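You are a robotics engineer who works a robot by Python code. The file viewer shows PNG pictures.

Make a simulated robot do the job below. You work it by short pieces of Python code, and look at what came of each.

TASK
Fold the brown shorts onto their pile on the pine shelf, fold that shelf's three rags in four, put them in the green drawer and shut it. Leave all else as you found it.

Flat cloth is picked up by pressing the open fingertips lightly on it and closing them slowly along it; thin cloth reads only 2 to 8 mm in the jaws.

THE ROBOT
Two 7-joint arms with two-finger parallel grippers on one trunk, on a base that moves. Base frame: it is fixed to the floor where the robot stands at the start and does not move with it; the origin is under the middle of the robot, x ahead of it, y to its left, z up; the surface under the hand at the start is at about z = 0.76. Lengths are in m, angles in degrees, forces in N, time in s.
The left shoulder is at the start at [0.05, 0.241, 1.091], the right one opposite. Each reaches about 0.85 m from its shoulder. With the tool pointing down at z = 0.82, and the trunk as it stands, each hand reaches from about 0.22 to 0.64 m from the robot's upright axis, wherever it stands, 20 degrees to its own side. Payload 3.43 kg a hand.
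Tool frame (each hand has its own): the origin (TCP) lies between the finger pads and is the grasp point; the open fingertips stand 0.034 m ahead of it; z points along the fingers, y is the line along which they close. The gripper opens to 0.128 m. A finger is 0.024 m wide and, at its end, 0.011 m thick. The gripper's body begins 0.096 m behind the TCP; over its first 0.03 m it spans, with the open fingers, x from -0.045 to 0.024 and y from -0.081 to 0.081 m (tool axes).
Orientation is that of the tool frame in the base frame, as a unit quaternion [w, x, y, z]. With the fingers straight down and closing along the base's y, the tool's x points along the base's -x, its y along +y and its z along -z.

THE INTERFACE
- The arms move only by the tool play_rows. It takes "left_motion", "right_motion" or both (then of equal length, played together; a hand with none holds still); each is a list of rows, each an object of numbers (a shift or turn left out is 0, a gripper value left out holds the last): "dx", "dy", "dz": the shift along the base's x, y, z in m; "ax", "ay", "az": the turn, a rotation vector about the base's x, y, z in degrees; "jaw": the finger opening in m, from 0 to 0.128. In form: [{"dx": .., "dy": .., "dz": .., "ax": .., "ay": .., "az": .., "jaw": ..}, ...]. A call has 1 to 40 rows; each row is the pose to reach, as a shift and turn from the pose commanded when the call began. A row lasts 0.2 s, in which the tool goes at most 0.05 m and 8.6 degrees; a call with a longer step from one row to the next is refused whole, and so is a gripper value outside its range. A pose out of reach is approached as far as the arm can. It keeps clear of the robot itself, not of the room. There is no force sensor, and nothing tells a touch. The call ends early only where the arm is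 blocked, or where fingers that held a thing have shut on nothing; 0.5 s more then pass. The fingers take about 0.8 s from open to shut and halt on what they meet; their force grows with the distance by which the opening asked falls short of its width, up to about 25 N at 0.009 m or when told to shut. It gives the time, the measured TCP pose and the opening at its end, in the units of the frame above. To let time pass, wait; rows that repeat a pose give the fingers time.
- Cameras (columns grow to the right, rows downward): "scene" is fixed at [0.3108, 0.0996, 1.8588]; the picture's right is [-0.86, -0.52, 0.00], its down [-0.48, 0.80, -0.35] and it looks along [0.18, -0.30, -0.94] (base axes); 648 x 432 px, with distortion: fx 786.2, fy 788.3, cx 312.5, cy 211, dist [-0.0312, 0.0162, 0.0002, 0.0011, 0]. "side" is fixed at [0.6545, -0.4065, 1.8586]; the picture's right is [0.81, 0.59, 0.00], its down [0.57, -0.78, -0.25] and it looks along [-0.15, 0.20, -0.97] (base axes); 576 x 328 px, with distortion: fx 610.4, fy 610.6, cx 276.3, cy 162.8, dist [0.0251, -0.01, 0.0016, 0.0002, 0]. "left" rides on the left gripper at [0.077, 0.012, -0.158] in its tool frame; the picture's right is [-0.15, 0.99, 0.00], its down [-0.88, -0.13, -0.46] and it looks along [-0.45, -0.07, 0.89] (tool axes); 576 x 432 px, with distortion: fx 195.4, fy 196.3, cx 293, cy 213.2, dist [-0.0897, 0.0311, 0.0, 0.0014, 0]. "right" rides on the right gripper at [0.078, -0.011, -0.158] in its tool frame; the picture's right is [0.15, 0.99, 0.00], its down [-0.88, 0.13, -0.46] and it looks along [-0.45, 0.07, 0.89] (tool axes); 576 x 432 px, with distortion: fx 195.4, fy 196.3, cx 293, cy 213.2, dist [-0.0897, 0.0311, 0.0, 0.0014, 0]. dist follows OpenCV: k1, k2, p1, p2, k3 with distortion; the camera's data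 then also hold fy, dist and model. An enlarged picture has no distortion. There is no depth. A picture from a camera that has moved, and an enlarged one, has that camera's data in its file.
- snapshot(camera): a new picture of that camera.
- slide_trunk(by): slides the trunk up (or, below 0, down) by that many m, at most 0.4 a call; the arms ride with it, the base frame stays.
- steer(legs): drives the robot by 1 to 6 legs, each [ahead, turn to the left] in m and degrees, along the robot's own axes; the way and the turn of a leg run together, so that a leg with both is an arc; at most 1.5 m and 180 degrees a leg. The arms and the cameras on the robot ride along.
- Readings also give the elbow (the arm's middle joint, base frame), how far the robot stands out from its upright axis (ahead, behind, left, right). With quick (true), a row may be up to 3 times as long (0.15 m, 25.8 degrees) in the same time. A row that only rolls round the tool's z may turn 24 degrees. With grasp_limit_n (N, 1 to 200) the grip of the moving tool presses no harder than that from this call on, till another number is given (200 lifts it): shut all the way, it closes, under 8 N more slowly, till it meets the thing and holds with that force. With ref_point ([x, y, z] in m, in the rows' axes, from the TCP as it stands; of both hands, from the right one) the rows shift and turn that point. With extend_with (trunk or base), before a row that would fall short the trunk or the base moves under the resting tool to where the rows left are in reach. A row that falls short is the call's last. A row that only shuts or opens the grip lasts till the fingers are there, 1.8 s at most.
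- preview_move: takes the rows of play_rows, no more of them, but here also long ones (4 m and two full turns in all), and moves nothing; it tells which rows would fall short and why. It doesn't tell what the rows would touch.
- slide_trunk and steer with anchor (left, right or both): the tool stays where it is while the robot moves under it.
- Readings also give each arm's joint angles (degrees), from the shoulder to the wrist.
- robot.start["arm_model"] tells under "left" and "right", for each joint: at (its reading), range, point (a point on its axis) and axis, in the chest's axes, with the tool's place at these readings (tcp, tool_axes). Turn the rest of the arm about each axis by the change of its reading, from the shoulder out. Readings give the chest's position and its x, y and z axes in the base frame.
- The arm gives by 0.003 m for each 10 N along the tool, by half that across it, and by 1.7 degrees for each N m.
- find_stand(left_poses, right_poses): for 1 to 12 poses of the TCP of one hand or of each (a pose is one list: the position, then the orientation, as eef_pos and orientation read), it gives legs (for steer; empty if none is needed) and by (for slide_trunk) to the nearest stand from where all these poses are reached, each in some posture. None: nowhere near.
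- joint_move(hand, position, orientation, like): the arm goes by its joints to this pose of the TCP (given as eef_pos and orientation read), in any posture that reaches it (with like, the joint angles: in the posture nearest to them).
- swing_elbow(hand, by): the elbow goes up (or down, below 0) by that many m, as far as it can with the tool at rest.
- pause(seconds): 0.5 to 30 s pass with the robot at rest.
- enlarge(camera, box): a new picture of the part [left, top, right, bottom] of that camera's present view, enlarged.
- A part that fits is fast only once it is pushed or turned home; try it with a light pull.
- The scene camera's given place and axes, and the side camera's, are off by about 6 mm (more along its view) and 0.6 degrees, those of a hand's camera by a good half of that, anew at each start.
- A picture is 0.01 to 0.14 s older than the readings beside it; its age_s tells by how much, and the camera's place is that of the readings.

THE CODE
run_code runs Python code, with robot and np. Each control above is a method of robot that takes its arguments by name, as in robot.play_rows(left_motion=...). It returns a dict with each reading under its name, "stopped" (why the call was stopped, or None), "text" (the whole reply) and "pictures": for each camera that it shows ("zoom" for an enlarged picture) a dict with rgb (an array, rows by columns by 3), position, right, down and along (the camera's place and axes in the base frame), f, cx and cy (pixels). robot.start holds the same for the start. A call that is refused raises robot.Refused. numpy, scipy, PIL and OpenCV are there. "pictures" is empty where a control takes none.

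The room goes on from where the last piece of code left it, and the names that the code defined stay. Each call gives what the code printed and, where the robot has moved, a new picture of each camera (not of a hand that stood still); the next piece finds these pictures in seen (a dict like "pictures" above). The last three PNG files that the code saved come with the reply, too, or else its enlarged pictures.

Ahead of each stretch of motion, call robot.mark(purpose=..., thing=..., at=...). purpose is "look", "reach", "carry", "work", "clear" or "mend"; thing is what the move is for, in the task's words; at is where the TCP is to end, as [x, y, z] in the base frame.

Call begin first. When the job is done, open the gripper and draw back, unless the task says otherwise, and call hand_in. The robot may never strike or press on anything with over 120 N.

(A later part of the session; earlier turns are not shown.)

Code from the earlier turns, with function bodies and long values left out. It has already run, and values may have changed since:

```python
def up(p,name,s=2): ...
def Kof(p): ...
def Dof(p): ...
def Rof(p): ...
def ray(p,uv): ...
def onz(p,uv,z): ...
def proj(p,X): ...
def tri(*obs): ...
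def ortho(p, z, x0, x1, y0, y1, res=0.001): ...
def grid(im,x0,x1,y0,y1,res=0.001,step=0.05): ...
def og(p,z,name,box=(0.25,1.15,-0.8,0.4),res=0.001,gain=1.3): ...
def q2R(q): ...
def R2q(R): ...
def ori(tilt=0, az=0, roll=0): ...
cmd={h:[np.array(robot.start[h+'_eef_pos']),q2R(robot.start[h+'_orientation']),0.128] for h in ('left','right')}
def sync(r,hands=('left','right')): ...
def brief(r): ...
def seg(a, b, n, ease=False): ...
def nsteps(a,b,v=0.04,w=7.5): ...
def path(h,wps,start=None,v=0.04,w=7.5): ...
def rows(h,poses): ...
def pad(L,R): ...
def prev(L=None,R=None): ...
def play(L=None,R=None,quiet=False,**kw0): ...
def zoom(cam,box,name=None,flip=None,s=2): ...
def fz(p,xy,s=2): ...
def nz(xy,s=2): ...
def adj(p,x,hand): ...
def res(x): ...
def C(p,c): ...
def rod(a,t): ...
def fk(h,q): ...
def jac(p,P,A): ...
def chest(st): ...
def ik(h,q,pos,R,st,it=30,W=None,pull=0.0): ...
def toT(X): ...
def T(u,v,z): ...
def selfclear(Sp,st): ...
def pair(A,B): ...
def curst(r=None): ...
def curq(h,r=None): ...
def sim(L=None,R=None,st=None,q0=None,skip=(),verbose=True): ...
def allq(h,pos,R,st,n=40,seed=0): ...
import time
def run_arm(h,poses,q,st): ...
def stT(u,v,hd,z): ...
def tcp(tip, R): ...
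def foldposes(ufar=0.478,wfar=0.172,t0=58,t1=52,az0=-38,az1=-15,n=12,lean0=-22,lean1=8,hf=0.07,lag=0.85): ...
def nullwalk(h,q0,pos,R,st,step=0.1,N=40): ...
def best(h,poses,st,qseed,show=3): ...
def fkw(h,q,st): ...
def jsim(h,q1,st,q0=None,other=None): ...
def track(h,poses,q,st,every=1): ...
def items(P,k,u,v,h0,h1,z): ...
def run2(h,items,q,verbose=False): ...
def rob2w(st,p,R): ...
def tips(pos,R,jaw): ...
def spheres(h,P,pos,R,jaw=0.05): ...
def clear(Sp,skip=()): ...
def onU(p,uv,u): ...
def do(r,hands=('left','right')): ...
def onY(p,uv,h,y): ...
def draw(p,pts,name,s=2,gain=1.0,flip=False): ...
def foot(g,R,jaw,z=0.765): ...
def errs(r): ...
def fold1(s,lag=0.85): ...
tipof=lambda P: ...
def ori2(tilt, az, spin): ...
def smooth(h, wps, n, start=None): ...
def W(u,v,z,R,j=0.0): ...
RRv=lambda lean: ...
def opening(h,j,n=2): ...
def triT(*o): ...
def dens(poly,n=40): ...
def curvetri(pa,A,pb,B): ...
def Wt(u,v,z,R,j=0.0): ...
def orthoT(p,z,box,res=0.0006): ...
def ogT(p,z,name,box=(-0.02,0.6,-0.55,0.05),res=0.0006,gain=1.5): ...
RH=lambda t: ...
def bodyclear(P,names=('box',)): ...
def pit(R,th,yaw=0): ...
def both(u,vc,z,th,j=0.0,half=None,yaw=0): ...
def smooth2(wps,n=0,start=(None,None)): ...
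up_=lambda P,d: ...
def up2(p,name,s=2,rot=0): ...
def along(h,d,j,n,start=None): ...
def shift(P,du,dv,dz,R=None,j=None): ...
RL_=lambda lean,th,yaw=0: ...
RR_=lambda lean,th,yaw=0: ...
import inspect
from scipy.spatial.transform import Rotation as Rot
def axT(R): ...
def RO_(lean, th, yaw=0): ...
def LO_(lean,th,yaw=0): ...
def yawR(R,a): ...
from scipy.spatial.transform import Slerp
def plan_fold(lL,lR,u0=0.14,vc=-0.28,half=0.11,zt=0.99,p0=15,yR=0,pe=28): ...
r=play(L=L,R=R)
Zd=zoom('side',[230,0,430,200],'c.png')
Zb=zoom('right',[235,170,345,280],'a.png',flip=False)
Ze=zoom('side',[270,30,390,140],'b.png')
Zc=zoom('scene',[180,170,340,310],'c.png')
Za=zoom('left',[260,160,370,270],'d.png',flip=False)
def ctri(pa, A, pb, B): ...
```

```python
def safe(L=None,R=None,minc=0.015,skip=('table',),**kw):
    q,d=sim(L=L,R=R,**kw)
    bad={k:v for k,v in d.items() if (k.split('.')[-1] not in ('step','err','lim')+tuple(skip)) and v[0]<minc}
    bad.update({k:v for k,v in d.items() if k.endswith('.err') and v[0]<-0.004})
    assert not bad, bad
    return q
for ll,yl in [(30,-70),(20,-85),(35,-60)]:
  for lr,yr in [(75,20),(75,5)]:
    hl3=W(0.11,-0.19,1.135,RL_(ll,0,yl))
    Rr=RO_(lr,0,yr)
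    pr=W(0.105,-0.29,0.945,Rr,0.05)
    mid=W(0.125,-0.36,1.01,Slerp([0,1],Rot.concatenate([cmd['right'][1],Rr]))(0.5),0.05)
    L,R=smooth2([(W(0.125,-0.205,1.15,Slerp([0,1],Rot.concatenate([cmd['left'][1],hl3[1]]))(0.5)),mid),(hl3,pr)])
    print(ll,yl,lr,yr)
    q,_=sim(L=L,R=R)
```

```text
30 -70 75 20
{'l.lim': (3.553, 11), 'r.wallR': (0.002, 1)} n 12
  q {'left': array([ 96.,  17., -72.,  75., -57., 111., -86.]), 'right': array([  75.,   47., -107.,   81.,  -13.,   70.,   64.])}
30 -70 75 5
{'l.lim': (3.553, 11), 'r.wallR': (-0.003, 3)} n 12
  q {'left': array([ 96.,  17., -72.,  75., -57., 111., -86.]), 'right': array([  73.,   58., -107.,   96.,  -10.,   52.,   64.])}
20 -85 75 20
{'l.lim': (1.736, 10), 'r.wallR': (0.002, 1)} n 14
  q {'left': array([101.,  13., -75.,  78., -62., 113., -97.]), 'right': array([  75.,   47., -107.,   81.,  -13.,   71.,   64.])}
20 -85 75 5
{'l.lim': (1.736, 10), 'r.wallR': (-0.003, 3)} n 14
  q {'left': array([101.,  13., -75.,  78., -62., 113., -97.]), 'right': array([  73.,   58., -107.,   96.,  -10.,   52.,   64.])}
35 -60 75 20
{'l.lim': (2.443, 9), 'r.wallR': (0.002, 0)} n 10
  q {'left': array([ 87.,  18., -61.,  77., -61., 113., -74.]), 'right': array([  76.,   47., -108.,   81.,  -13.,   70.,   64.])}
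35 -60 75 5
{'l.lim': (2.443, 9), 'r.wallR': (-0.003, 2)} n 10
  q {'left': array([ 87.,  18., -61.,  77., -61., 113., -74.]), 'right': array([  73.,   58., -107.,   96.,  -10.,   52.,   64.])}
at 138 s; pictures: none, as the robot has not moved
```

```python
hl3=W(0.11,-0.19,1.118,RL_(33,0,-72))
Rr=RO_(74,0,20)
pr=W(0.118,-0.30,0.93,Rr,0.05)
sr=Slerp([0,1],Rot.concatenate([cmd['right'][1],Rr])); sl=Slerp([0,1],Rot.concatenate([cmd['left'][1],hl3[1]]))
L,R=smooth2([(W(0.132,-0.208,1.148,sl(0.3)),W(0.14,-0.375,1.025,sr(0.2),0.05)),(W(0.12,-0.196,1.13,sl(0.7)),W(0.13,-0.328,0.968,sr(0.6),0.05)),(hl3,pr)])
q=safe(L=L,R=R,minc=0.010)
robot.mark(purpose='reach',thing='red rag',at=[float(x) for x in pr[0]])
r=play(L=L,R=R)
import time
time.sleep(1.5)
Zb=zoom('right',[200,110,400,280],'a.png',flip=False)
Ze=zoom('side',[240,0,420,150],'b.png')
Zc=zoom('scene',[180,150,380,350],'c.png')
```

```text
{'l.lim': (3.806, 11), 'r.shelf': (0.045, 9), 'r.wallR': (0.007, 0)} n 12
  q {'left': array([ 94.,  16., -74.,  73., -56., 111., -90.]), 'right': array([  72.,   45., -104.,   75.,  -16.,   74.,   64.])}
Traceback (most recent call last):
  File "code101", line 6, in <module>
    q=safe(L=L,R=R,minc=0.010)
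  File "code100", line 5, in safe
    assert not bad, bad
           ^^^^^^^
AssertionError: {'r.wallR': (0.007, 0)}
at 138 s; pictures: none, as the robot has not moved
```

```python
robot.mark(purpose='reach',thing='red rag',at=[float(x) for x in pr[0]])
r=play(L=L,R=R)
import time
time.sleep(1.5)
Zb=zoom('right',[200,110,400,280],'a.png',flip=False)
Ze=zoom('side',[240,0,420,150],'b.png')
Zc=zoom('scene',[180,150,380,350],'c.png')
```

```text
t 141.3 stopped None base [0.092, -0.0794, 1.5] chest [0.0886, -0.0801, 1.2231] out [0.58, 0.28, 0.38, 0.52]
  left [0.4905, -0.0358, 1.1487] z_t [-0.5  -0.2  -0.84] gap 0.0018 elbow [0.432, 0.238, 1.257] q [95.5, 16.2, -74.8, 72.9, -55.4, 111.1, -90.0]
  right [0.5038, -0.1823, 0.9415] z_t [-0.39  0.88 -0.27] gap 0.05 elbow [0.369, -0.523, 1.149] q [72.3, 45.7, -103.3, 75.6, -15.9, 73.8, 64.4]
at 144 s; pictures: scene, right, left, side, a.png, b.png, c.png
```

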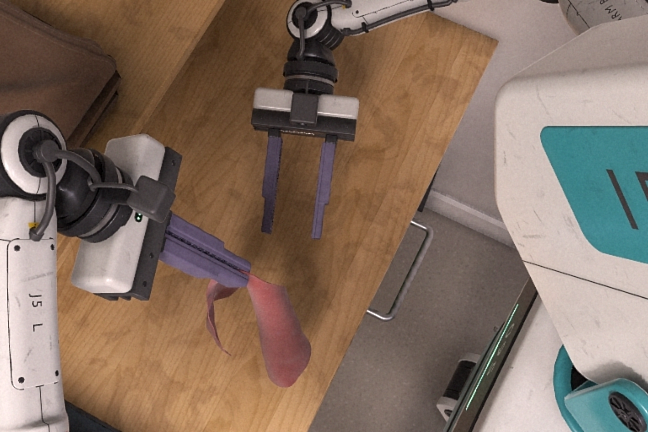

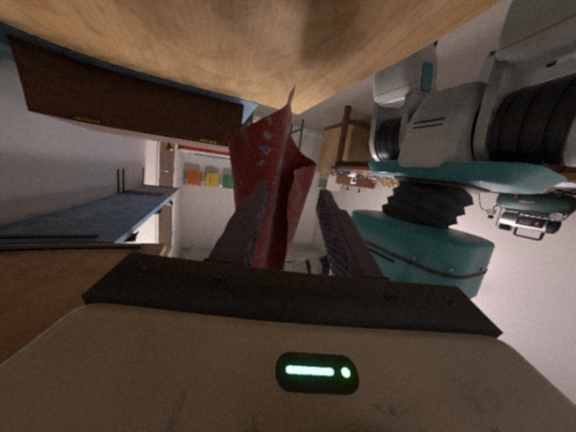

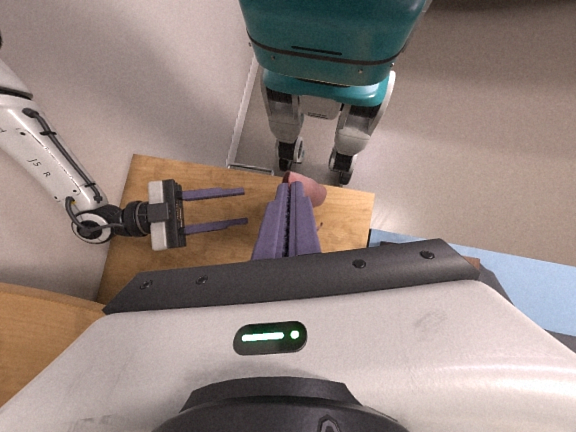

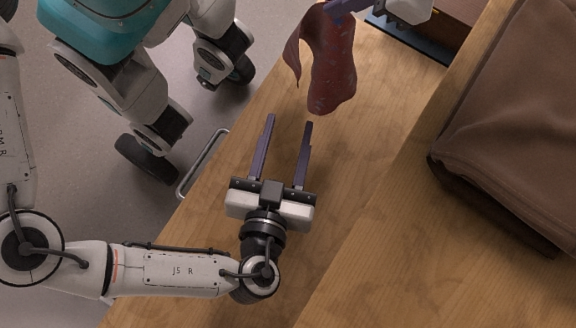

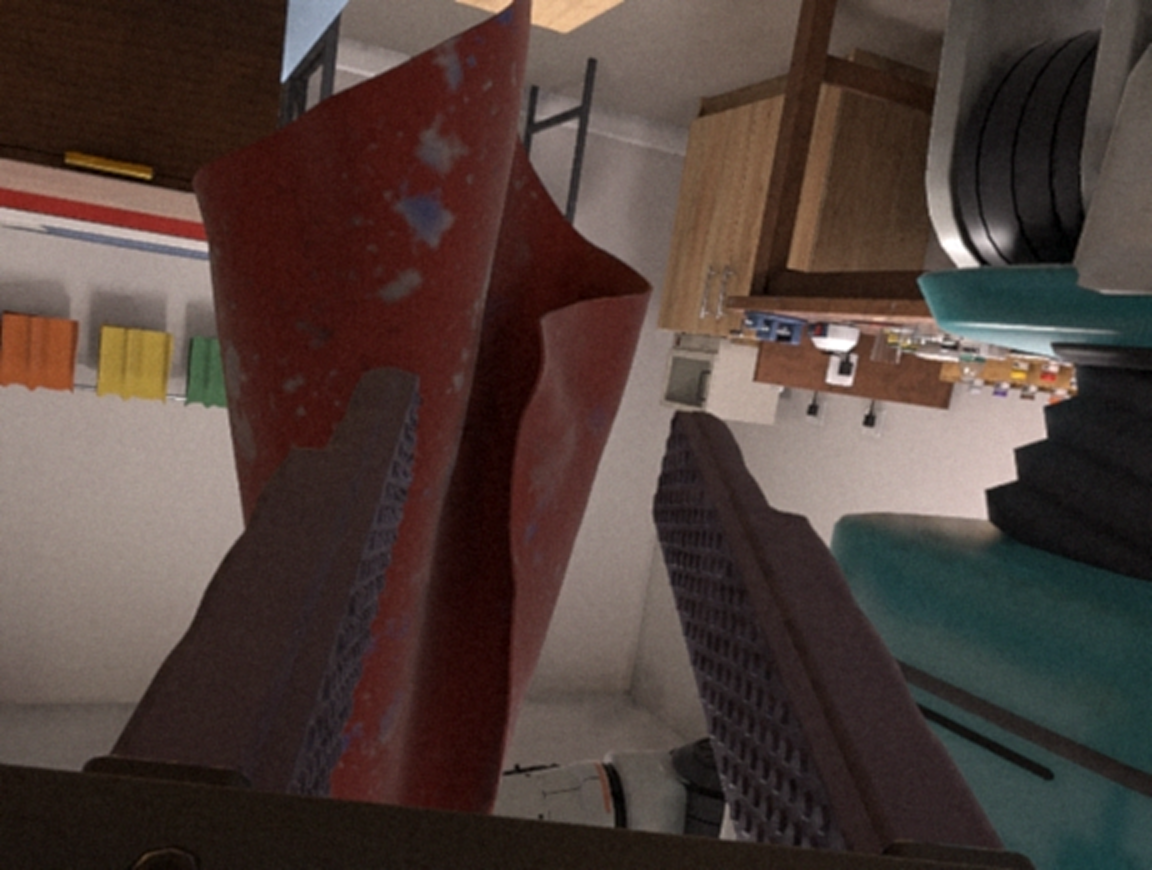

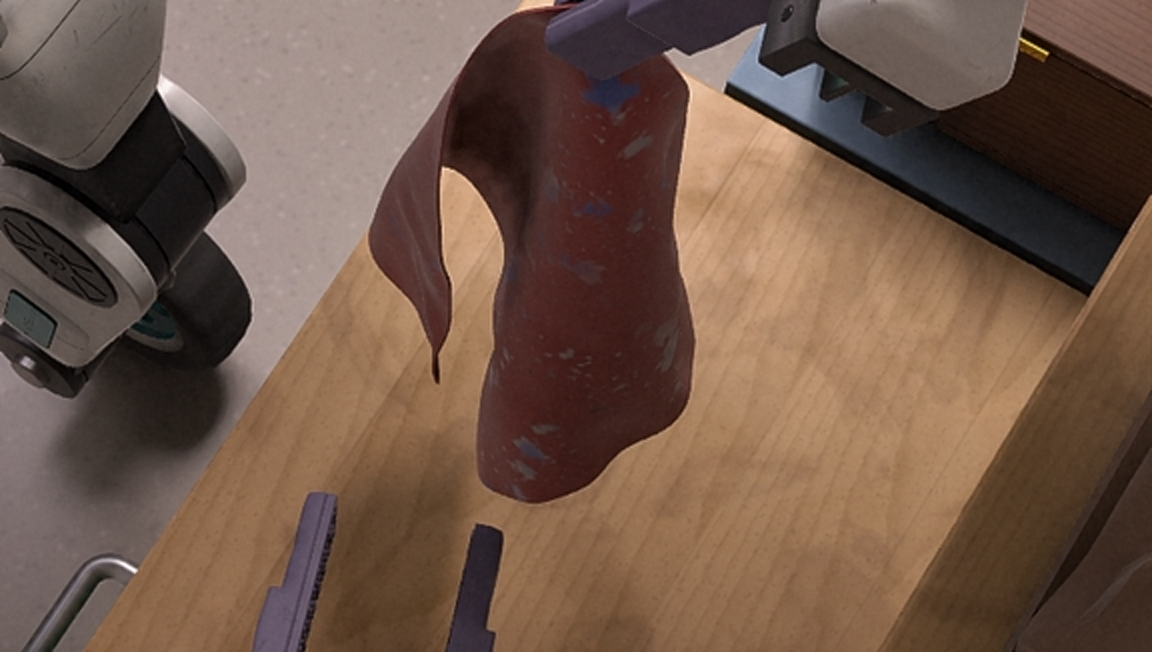

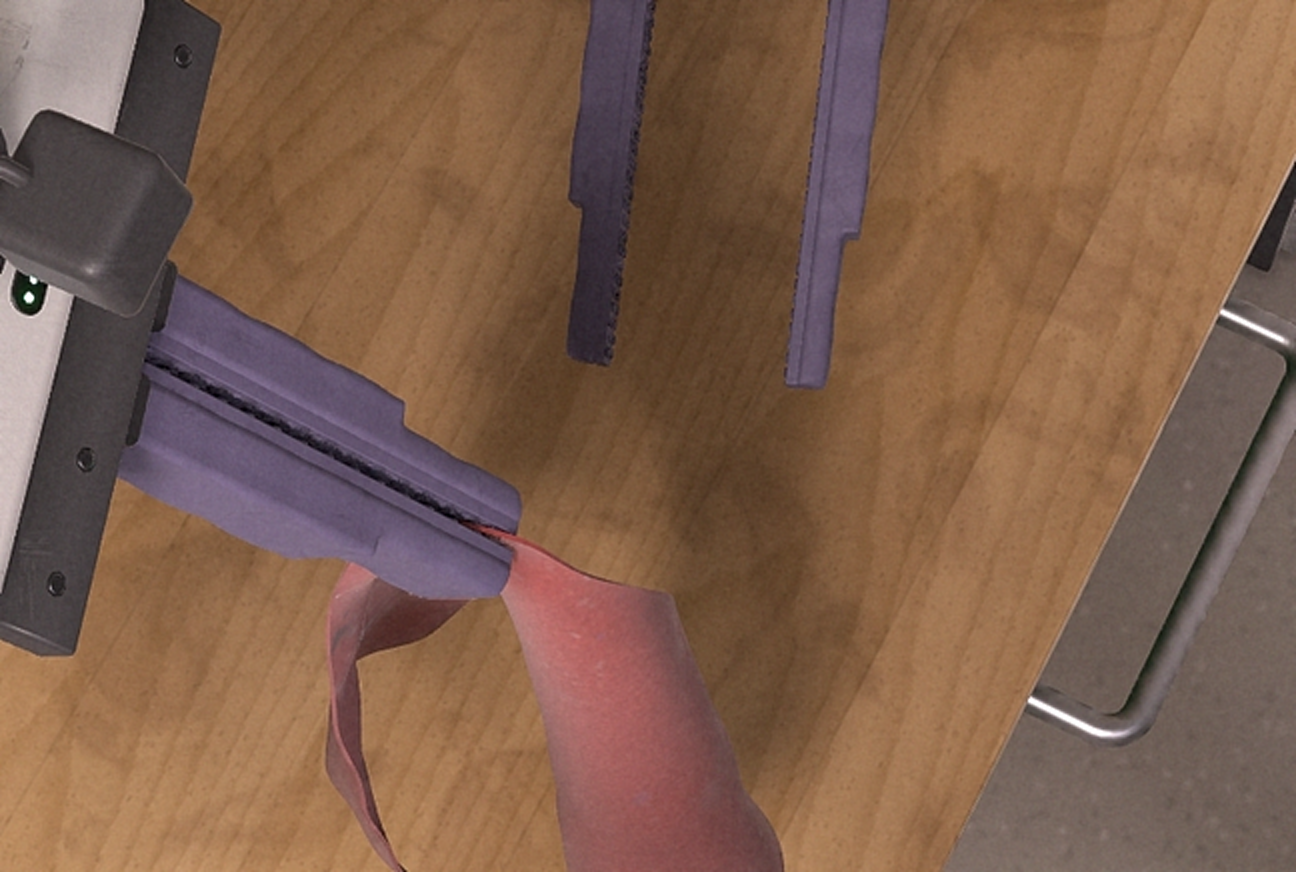

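```python
print(triT((Ze,nz((437,382))),(Zb,nz((541,318)))))
o=ctri(Zb,[(541,318),(590,300),(645,290)],Ze,[(437,382),(430,335),(400,285),(370,240)])
o=ctri(Zb,[(541,370),(520,430),(512,520),(510,650)],Ze,[(437,382),(438,355),(451,310),(443,250),(440,170),(450,100),(480,40)])
Zb=zoom('right',[200,110,400,280],'a.png',flip=False)
Ze=zoom('side',[240,0,420,150],'b.png')
```

```text
(array([ 0.0928, -0.2253,  0.9035]), array([0.0008, 0.0008]))
(541, 318) [ 0.09  -0.221  0.903] 0.0
(590, 300) [ 0.065 -0.199  0.895] 0.0
(645, 290) [ 0.037 -0.182  0.888] 0.0
(541, 370) [ 0.074 -0.189  0.919] 0.0
(520, 430) [ 0.095 -0.229  0.936] 0.0
(512, 520) [ 0.086 -0.21   0.966] 0.0
(510, 650) [ 0.076 -0.202  1.013] 0.0
at 144 s; pictures: a.png, b.png
```

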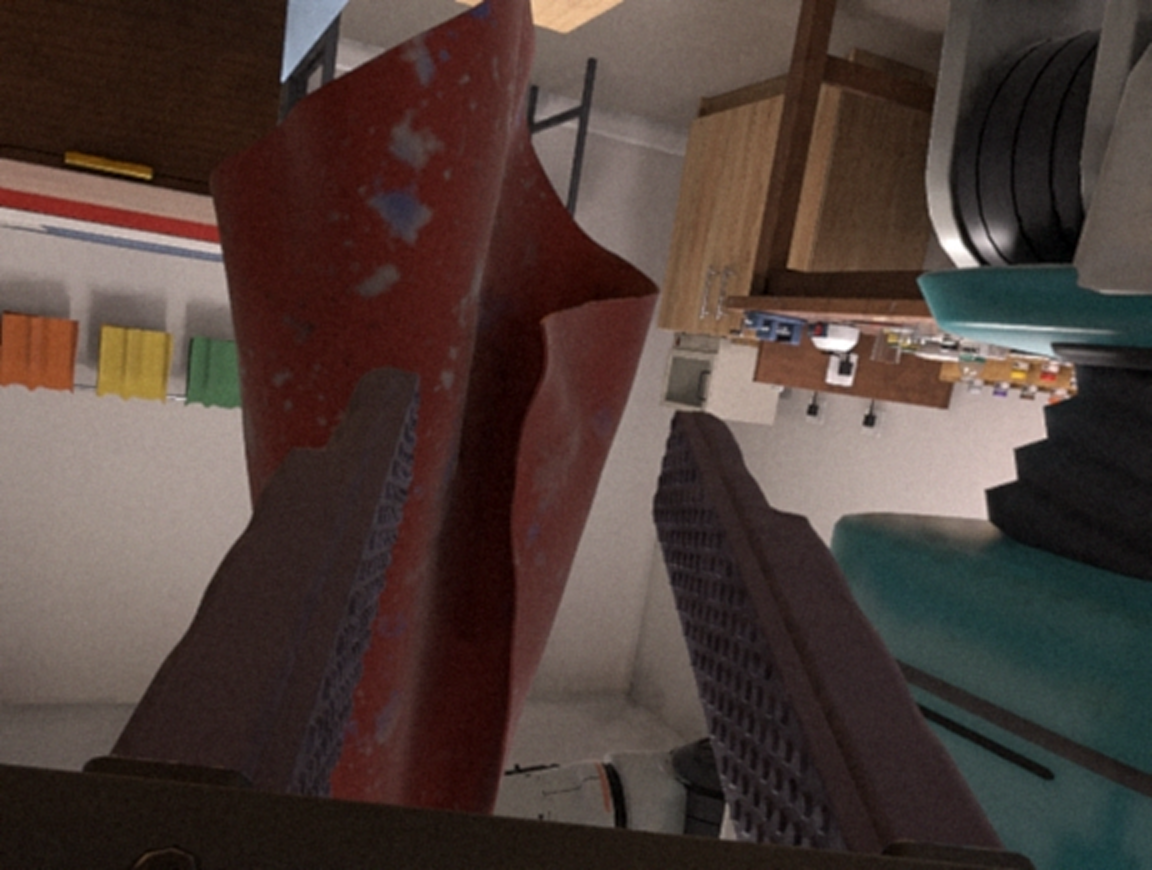

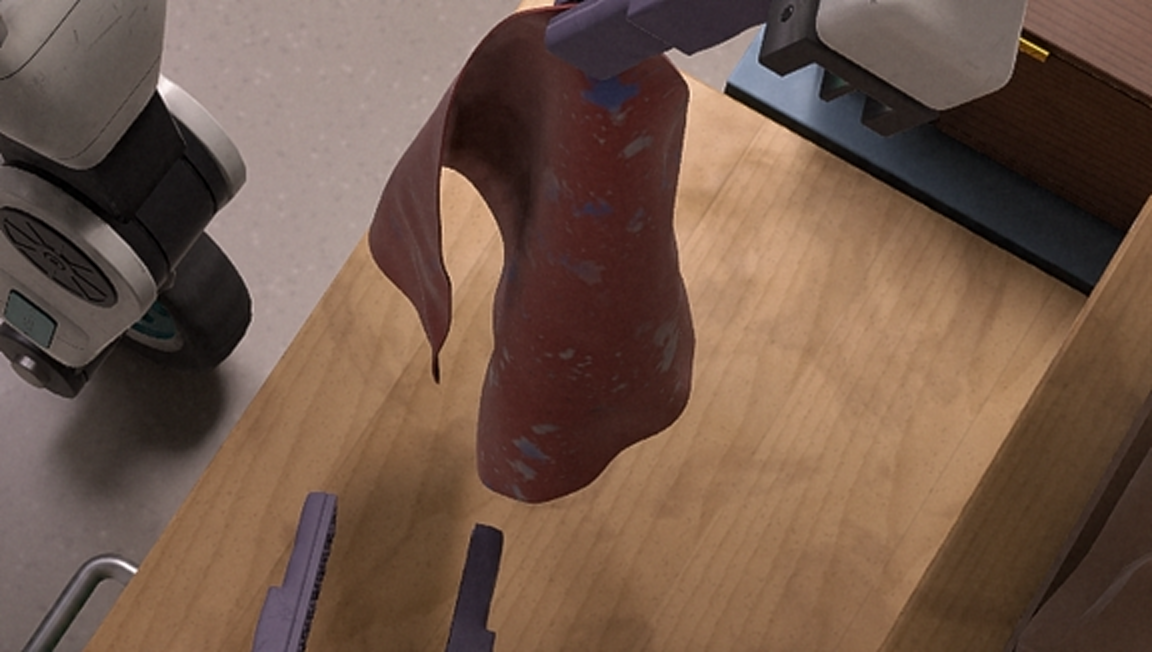

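```python
gB=W(0.077,-0.207,0.911,RO_(74,0,28),0.036)
R=smooth('right',[W(0.102,-0.255,0.924,RO_(74,0,27),0.038),gB],5)
q=safe(R=R)
robot.mark(purpose='reach',thing='red rag',at=[float(x) for x in gB[0]])
r=play(R=R)
Zb=zoom('right',[220,130,370,260],'a.png',flip=False)
Ze=zoom('side',[240,0,420,150],'b.png')
```

```text
{} n 5
  q {'left': array([ 96.,  16., -75.,  73., -55., 111., -90.]), 'right': array([  71.,   34., -105.,   78.,  -18.,   67.,   66.])}
t 145.1 stopped None base [0.092, -0.0794, 1.5] chest [0.089, -0.0802, 1.2261] out [0.58, 0.28, 0.38, 0.47]
  left [0.4908, -0.036, 1.1482] z_t [-0.5  -0.2  -0.84] gap 0.0018 elbow [0.432, 0.239, 1.258] q [95.1, 16.3, -74.9, 73.2, -55.6, 110.8, -90.1]
  right [0.4594, -0.0909, 0.9226] z_t [-0.52  0.81 -0.27] gap 0.035 elbow [0.399, -0.473, 1.133] q [70.7, 34.5, -105.2, 78.4, -18.0, 66.7, 65.5]
at 146 s; pictures: scene, right, side, a.png, b.png
```

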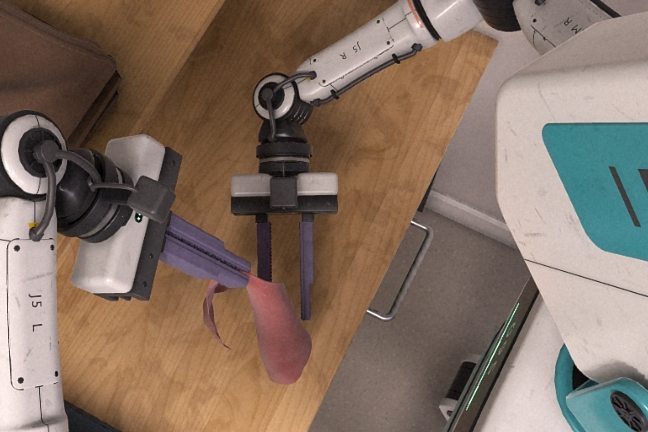

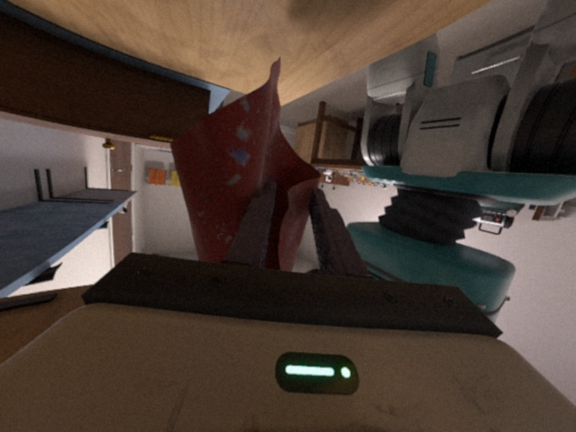

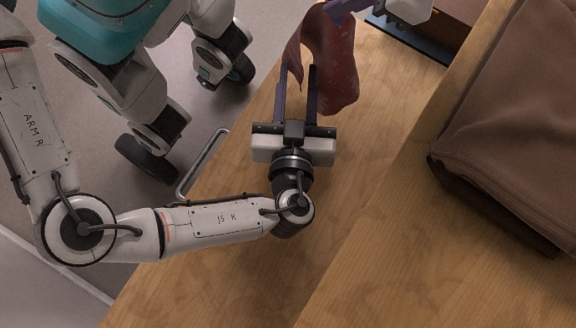

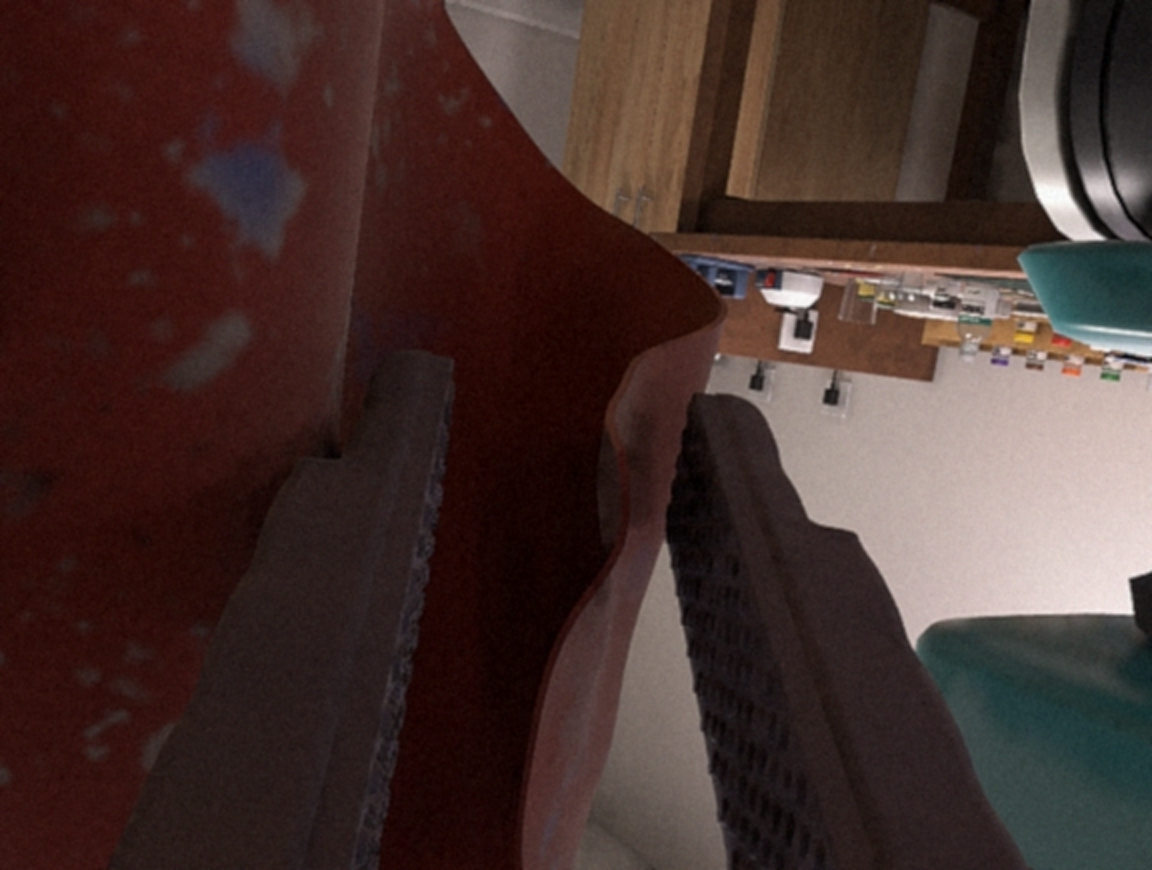

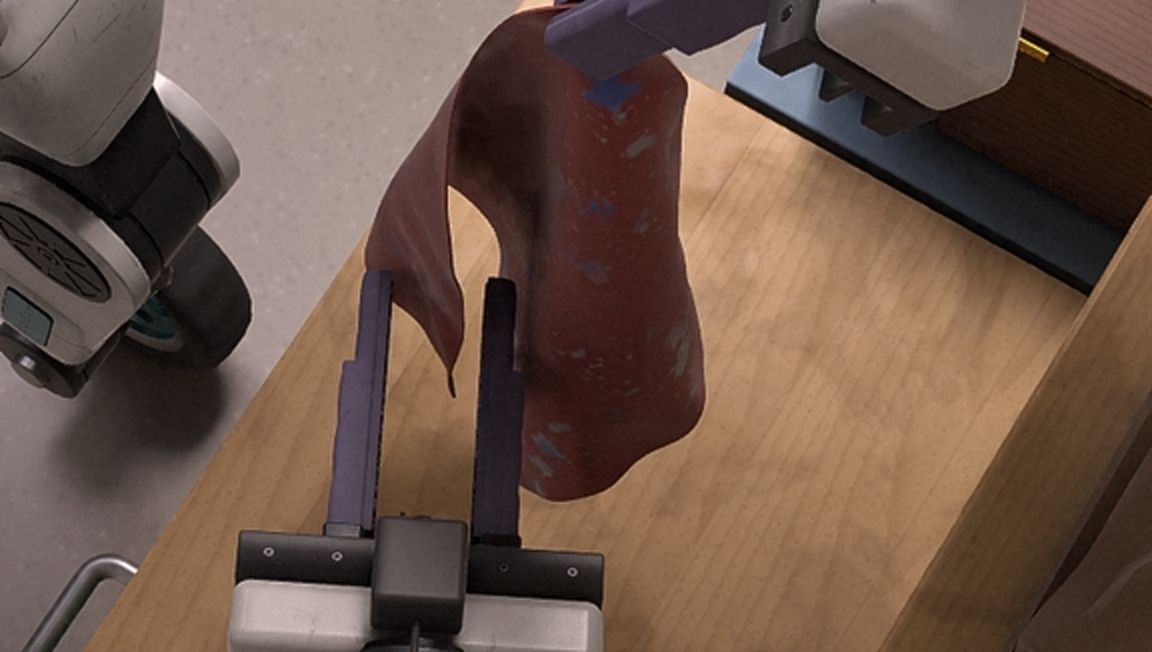

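```python
time.sleep(1.0)
Zb=zoom('right',[250,150,350,240],'a.png',flip=False)
Ze=zoom('side',[265,40,355,125],'b.png')
Za=zoom('left',[230,150,340,250],'c.png',flip=False)
```

```text
at 150 s; pictures: a.png, b.png, c.png
```

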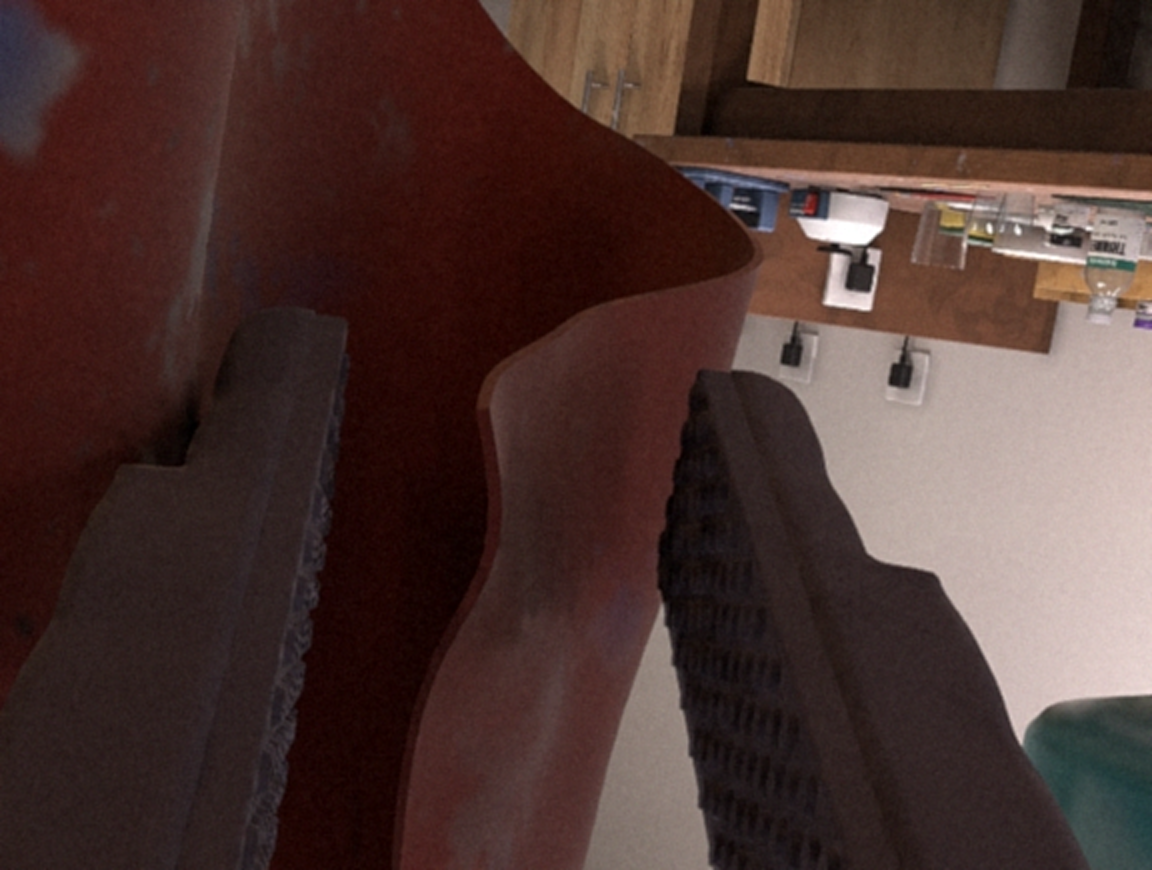

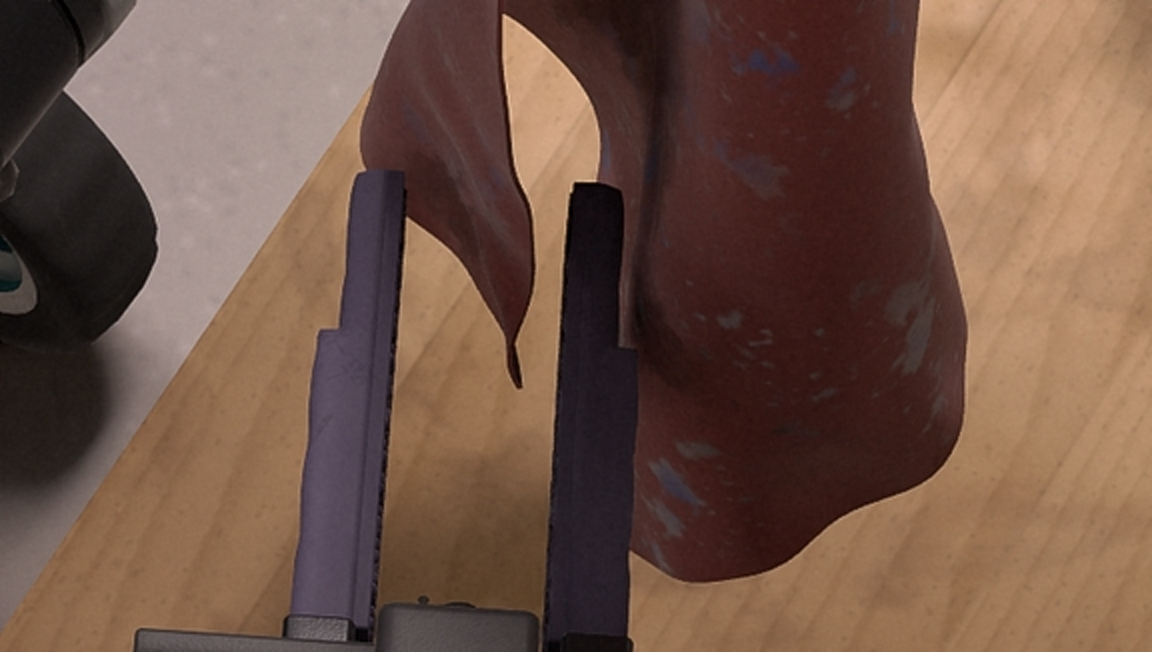

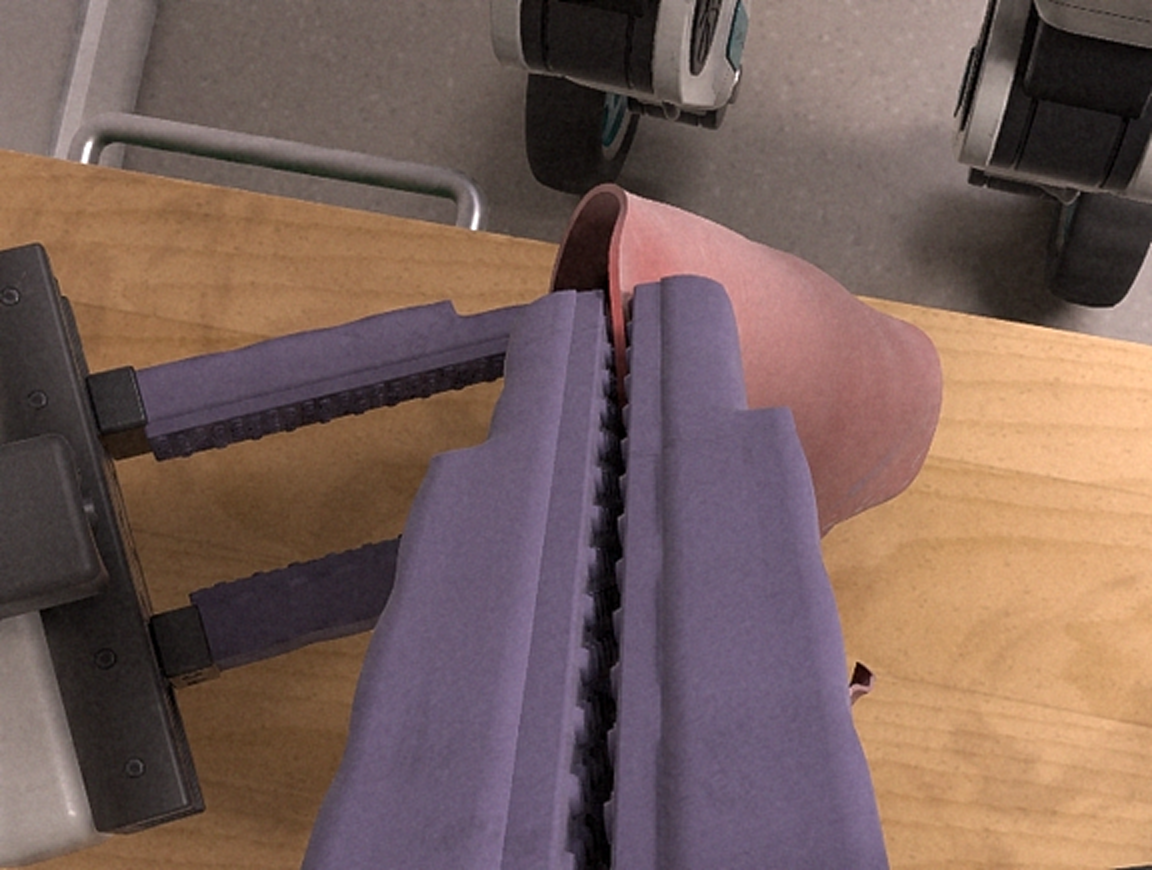

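```python
g2=W(0.080,-0.213,0.913,RO_(74,0,28),0.0)
Rc=seg(tuple(cmd['right']),g2,3)+[g2]
hl=W(0.145,-0.195,1.05,RL_(42,18)); hr=W(0.145,-0.392,1.05,RO_(0,18,12))
sr=Slerp([0,1],Rot.concatenate([g2[1],hr[1]])); sl=Slerp([0,1],Rot.concatenate([cmd['left'][1],hl[1]]))
L,R=smooth2([(W(0.115,-0.185,1.112,sl(0.33)),W(0.10,-0.29,0.96,sr(0.33))),(W(0.13,-0.185,1.088,sl(0.67)),W(0.125,-0.352,1.01,sr(0.7))),(hl,hr)],start=(None,g2))
print([round(float(np.linalg.norm(tipof(a)-tipof(b))),3) for a,b in zip(L,R)])
q=safe(L=L,R=R)
r=play(R=Rc)
print(r['right_finger_gap'])
if 0.001<r['right_finger_gap']<0.003:
    robot.mark(purpose='work',thing='red rag',at=[float(x) for x in hr[0]])
    r=play(L=L,R=R)
    time.sleep(1.0)
Za=zoom('left',[200,40,380,260],'a.png',flip=False)
Ze=zoom('side',[200,20,420,220],'b.png')
Zc=zoom('scene',[170,70,400,300],'c.png')
```

```text
[0.199, 0.193, 0.188, 0.185, 0.183, 0.181, 0.181, 0.182, 0.184, 0.187, 0.192, 0.197]
{'l.lim': (8.777, 0), 'r.wallR': (0.037, 6)} n 12
  q {'left': array([ 83.,  54., -79., 128., -95.,  52., -19.]), 'right': array([ 140.,   44., -131.,  126.,  -78.,   59.,  146.])}
t 152.1 stopped None base [0.092, -0.0794, 1.5] chest [0.0889, -0.0803, 1.2261] out [0.58, 0.28, 0.38, 0.47]
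  left [0.4906, -0.036, 1.1482] z_t [-0.5  -0.2  -0.84] gap 0.0018 elbow [0.432, 0.239, 1.258] q [95.1, 16.3, -74.9, 73.2, -55.6, 110.8, -90.1]
  right [0.4629, -0.0967, 0.9246] z_t [-0.51  0.81 -0.27] gap 0.0021 elbow [0.398, -0.475, 1.135] q [70.9, 34.9, -105.1, 77.8, -17.9, 67.8, 65.4]
0.0021
t 155.5 stopped None base [0.092, -0.0794, 1.5] chest [0.089, -0.0803, 1.2262] out [0.46, 0.28, 0.54, 0.52]
  left [0.4995, -0.0233, 1.0755] z_t [ 0.28 -0.65 -0.71] gap 0.0018 elbow [0.322, 0.408, 1.216] q [86.4, 54.5, -82.5, 128.1, -93.6, 50.1, -19.0]
  right [0.5141, -0.245, 1.0838] z_t [ 0.3   0.08 -0.95] gap 0.0021 elbow [0.318, -0.527, 1.38] q [135.6, 46.1, -124.7, 125.4, -79.9, 64.1, 147.2]
at 157 s; pictures: scene, right, left, side, a.png, b.png, c.png
```

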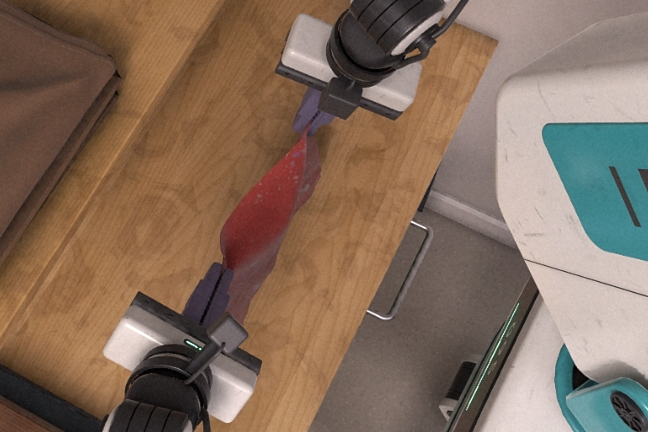

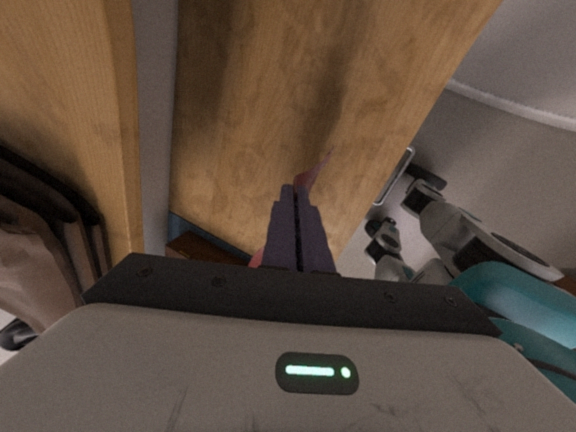

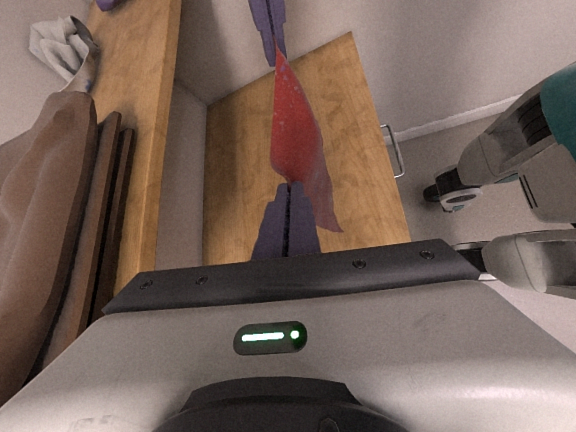

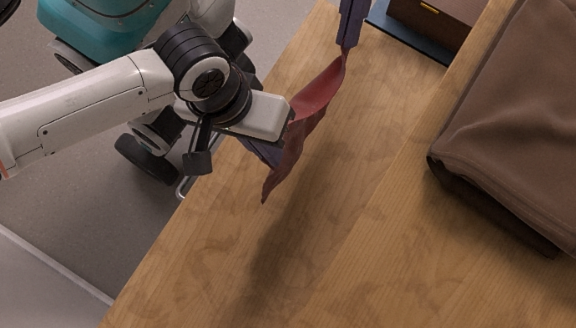

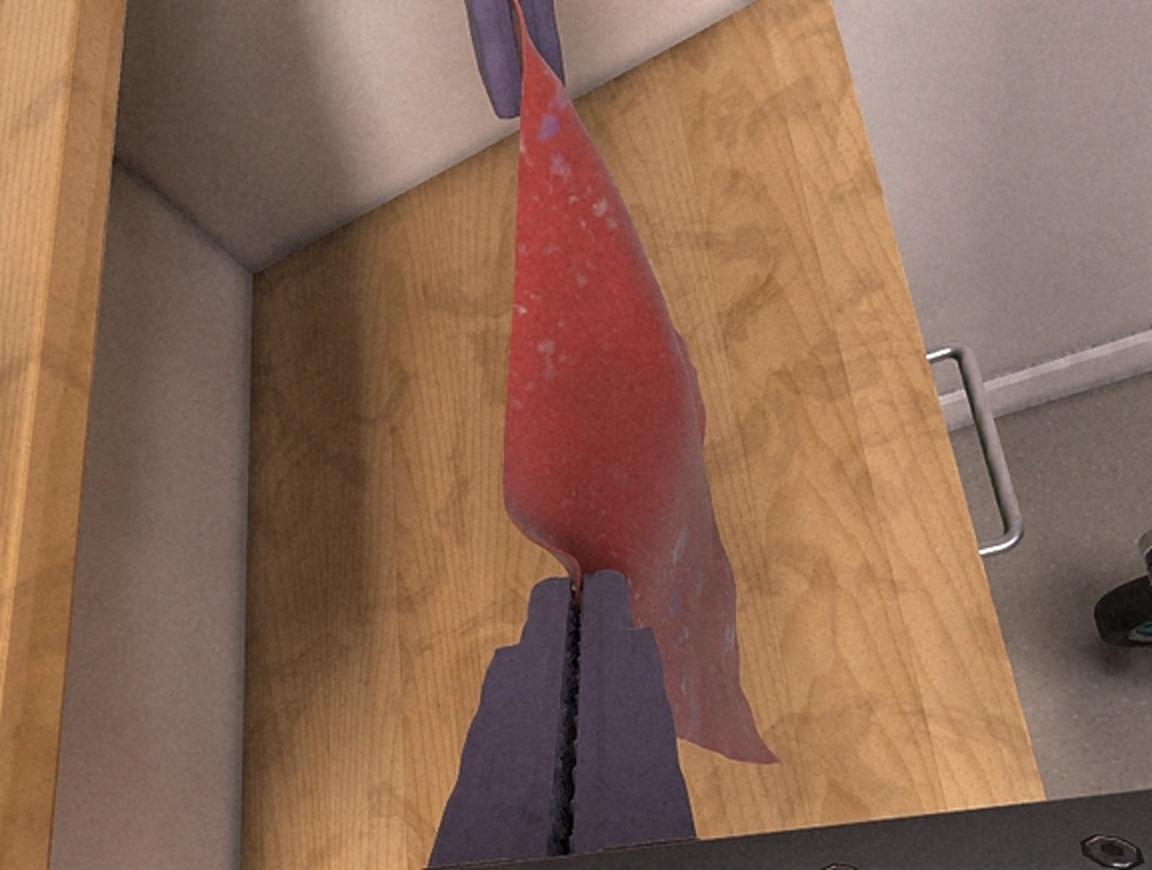

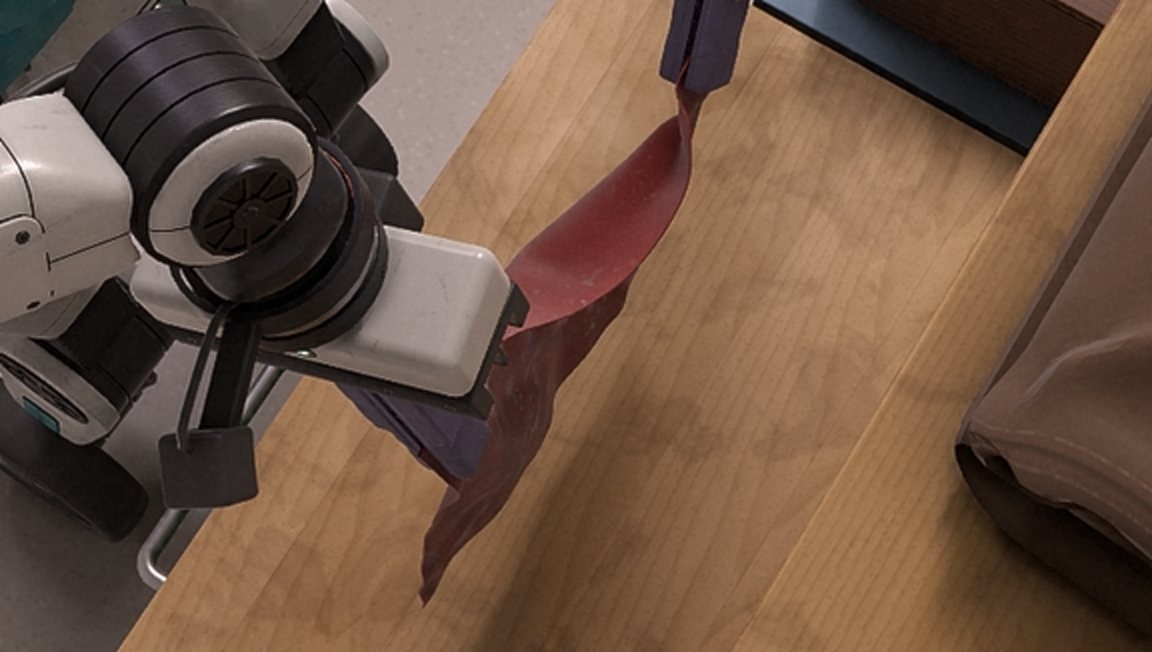

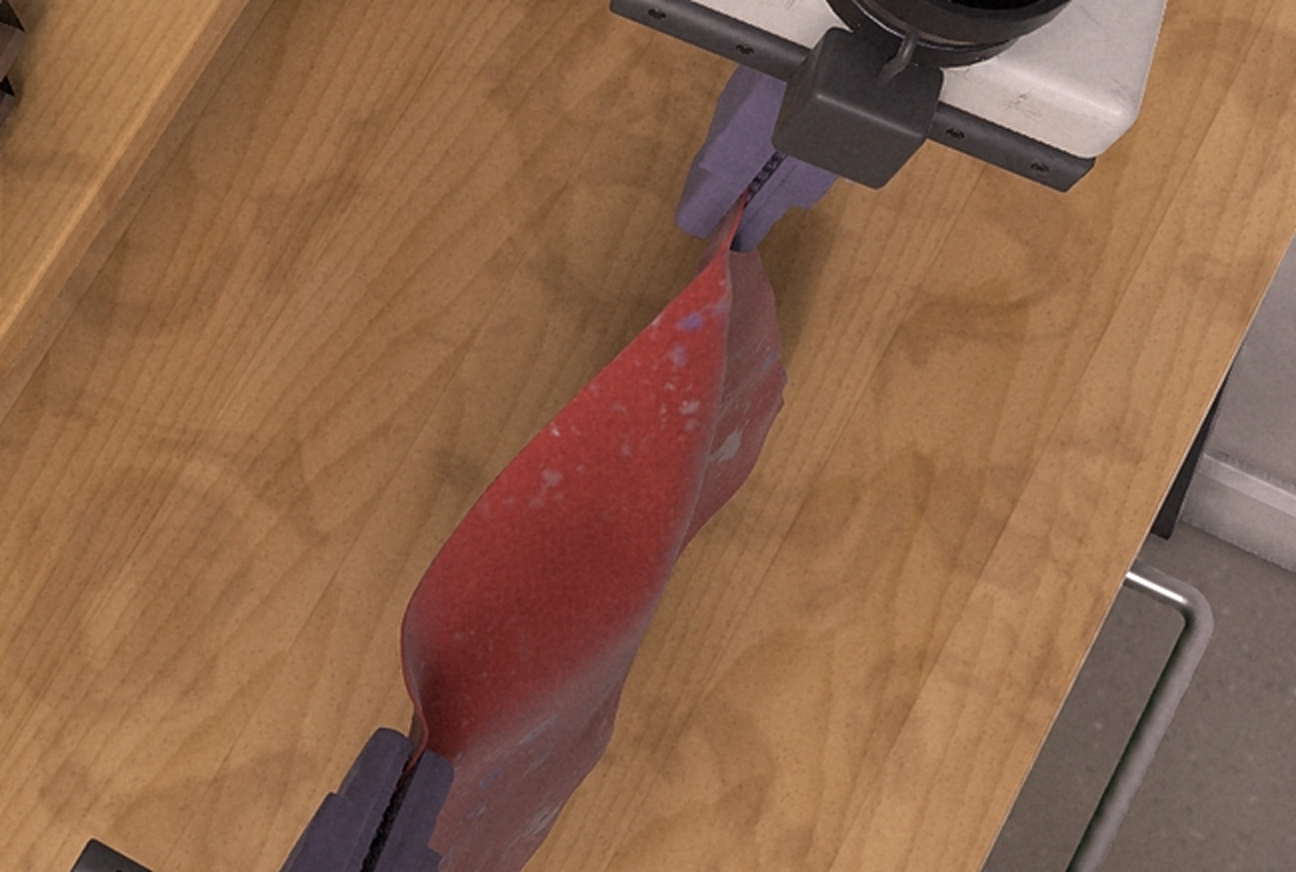

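```python
Zb=zoom('right',[260,125,370,225],'a.png',flip=False)
Zc2=zoom('scene',[170,220,310,350],'b.png')
o=ctri(Za,[(578,580),(550,548),(512,520),(505,470),(512,350),(518,220),(524,90),(527,35)],Zc,[(420,755),(424,720),(405,680),(403,620),(440,545),(520,460),(600,375),(680,305),(720,260),(745,200)])
P=np.array([x[0] for x in o]); print(np.linalg.norm(np.diff(P,axis=0),axis=1).sum())
```

```text
(578, 580) [ 0.229 -0.306  0.848] 0.0
(550, 548) [ 0.204 -0.282  0.941] 0.0
(512, 520) [ 0.141 -0.204  1.102] 0.0
(505, 470) [ 0.183 -0.275  1.021] 0.0001
(512, 350) [ 0.17  -0.312  1.034] 0.0001
(518, 220) [ 0.155 -0.346  1.05 ] 0.0
(524, 90) [ 0.141 -0.376  1.067] 0.0
(527, 35) [ 0.138 -0.391  1.072] 0.0028
0.5401611092232736
at 157 s; pictures: a.png, b.png
```

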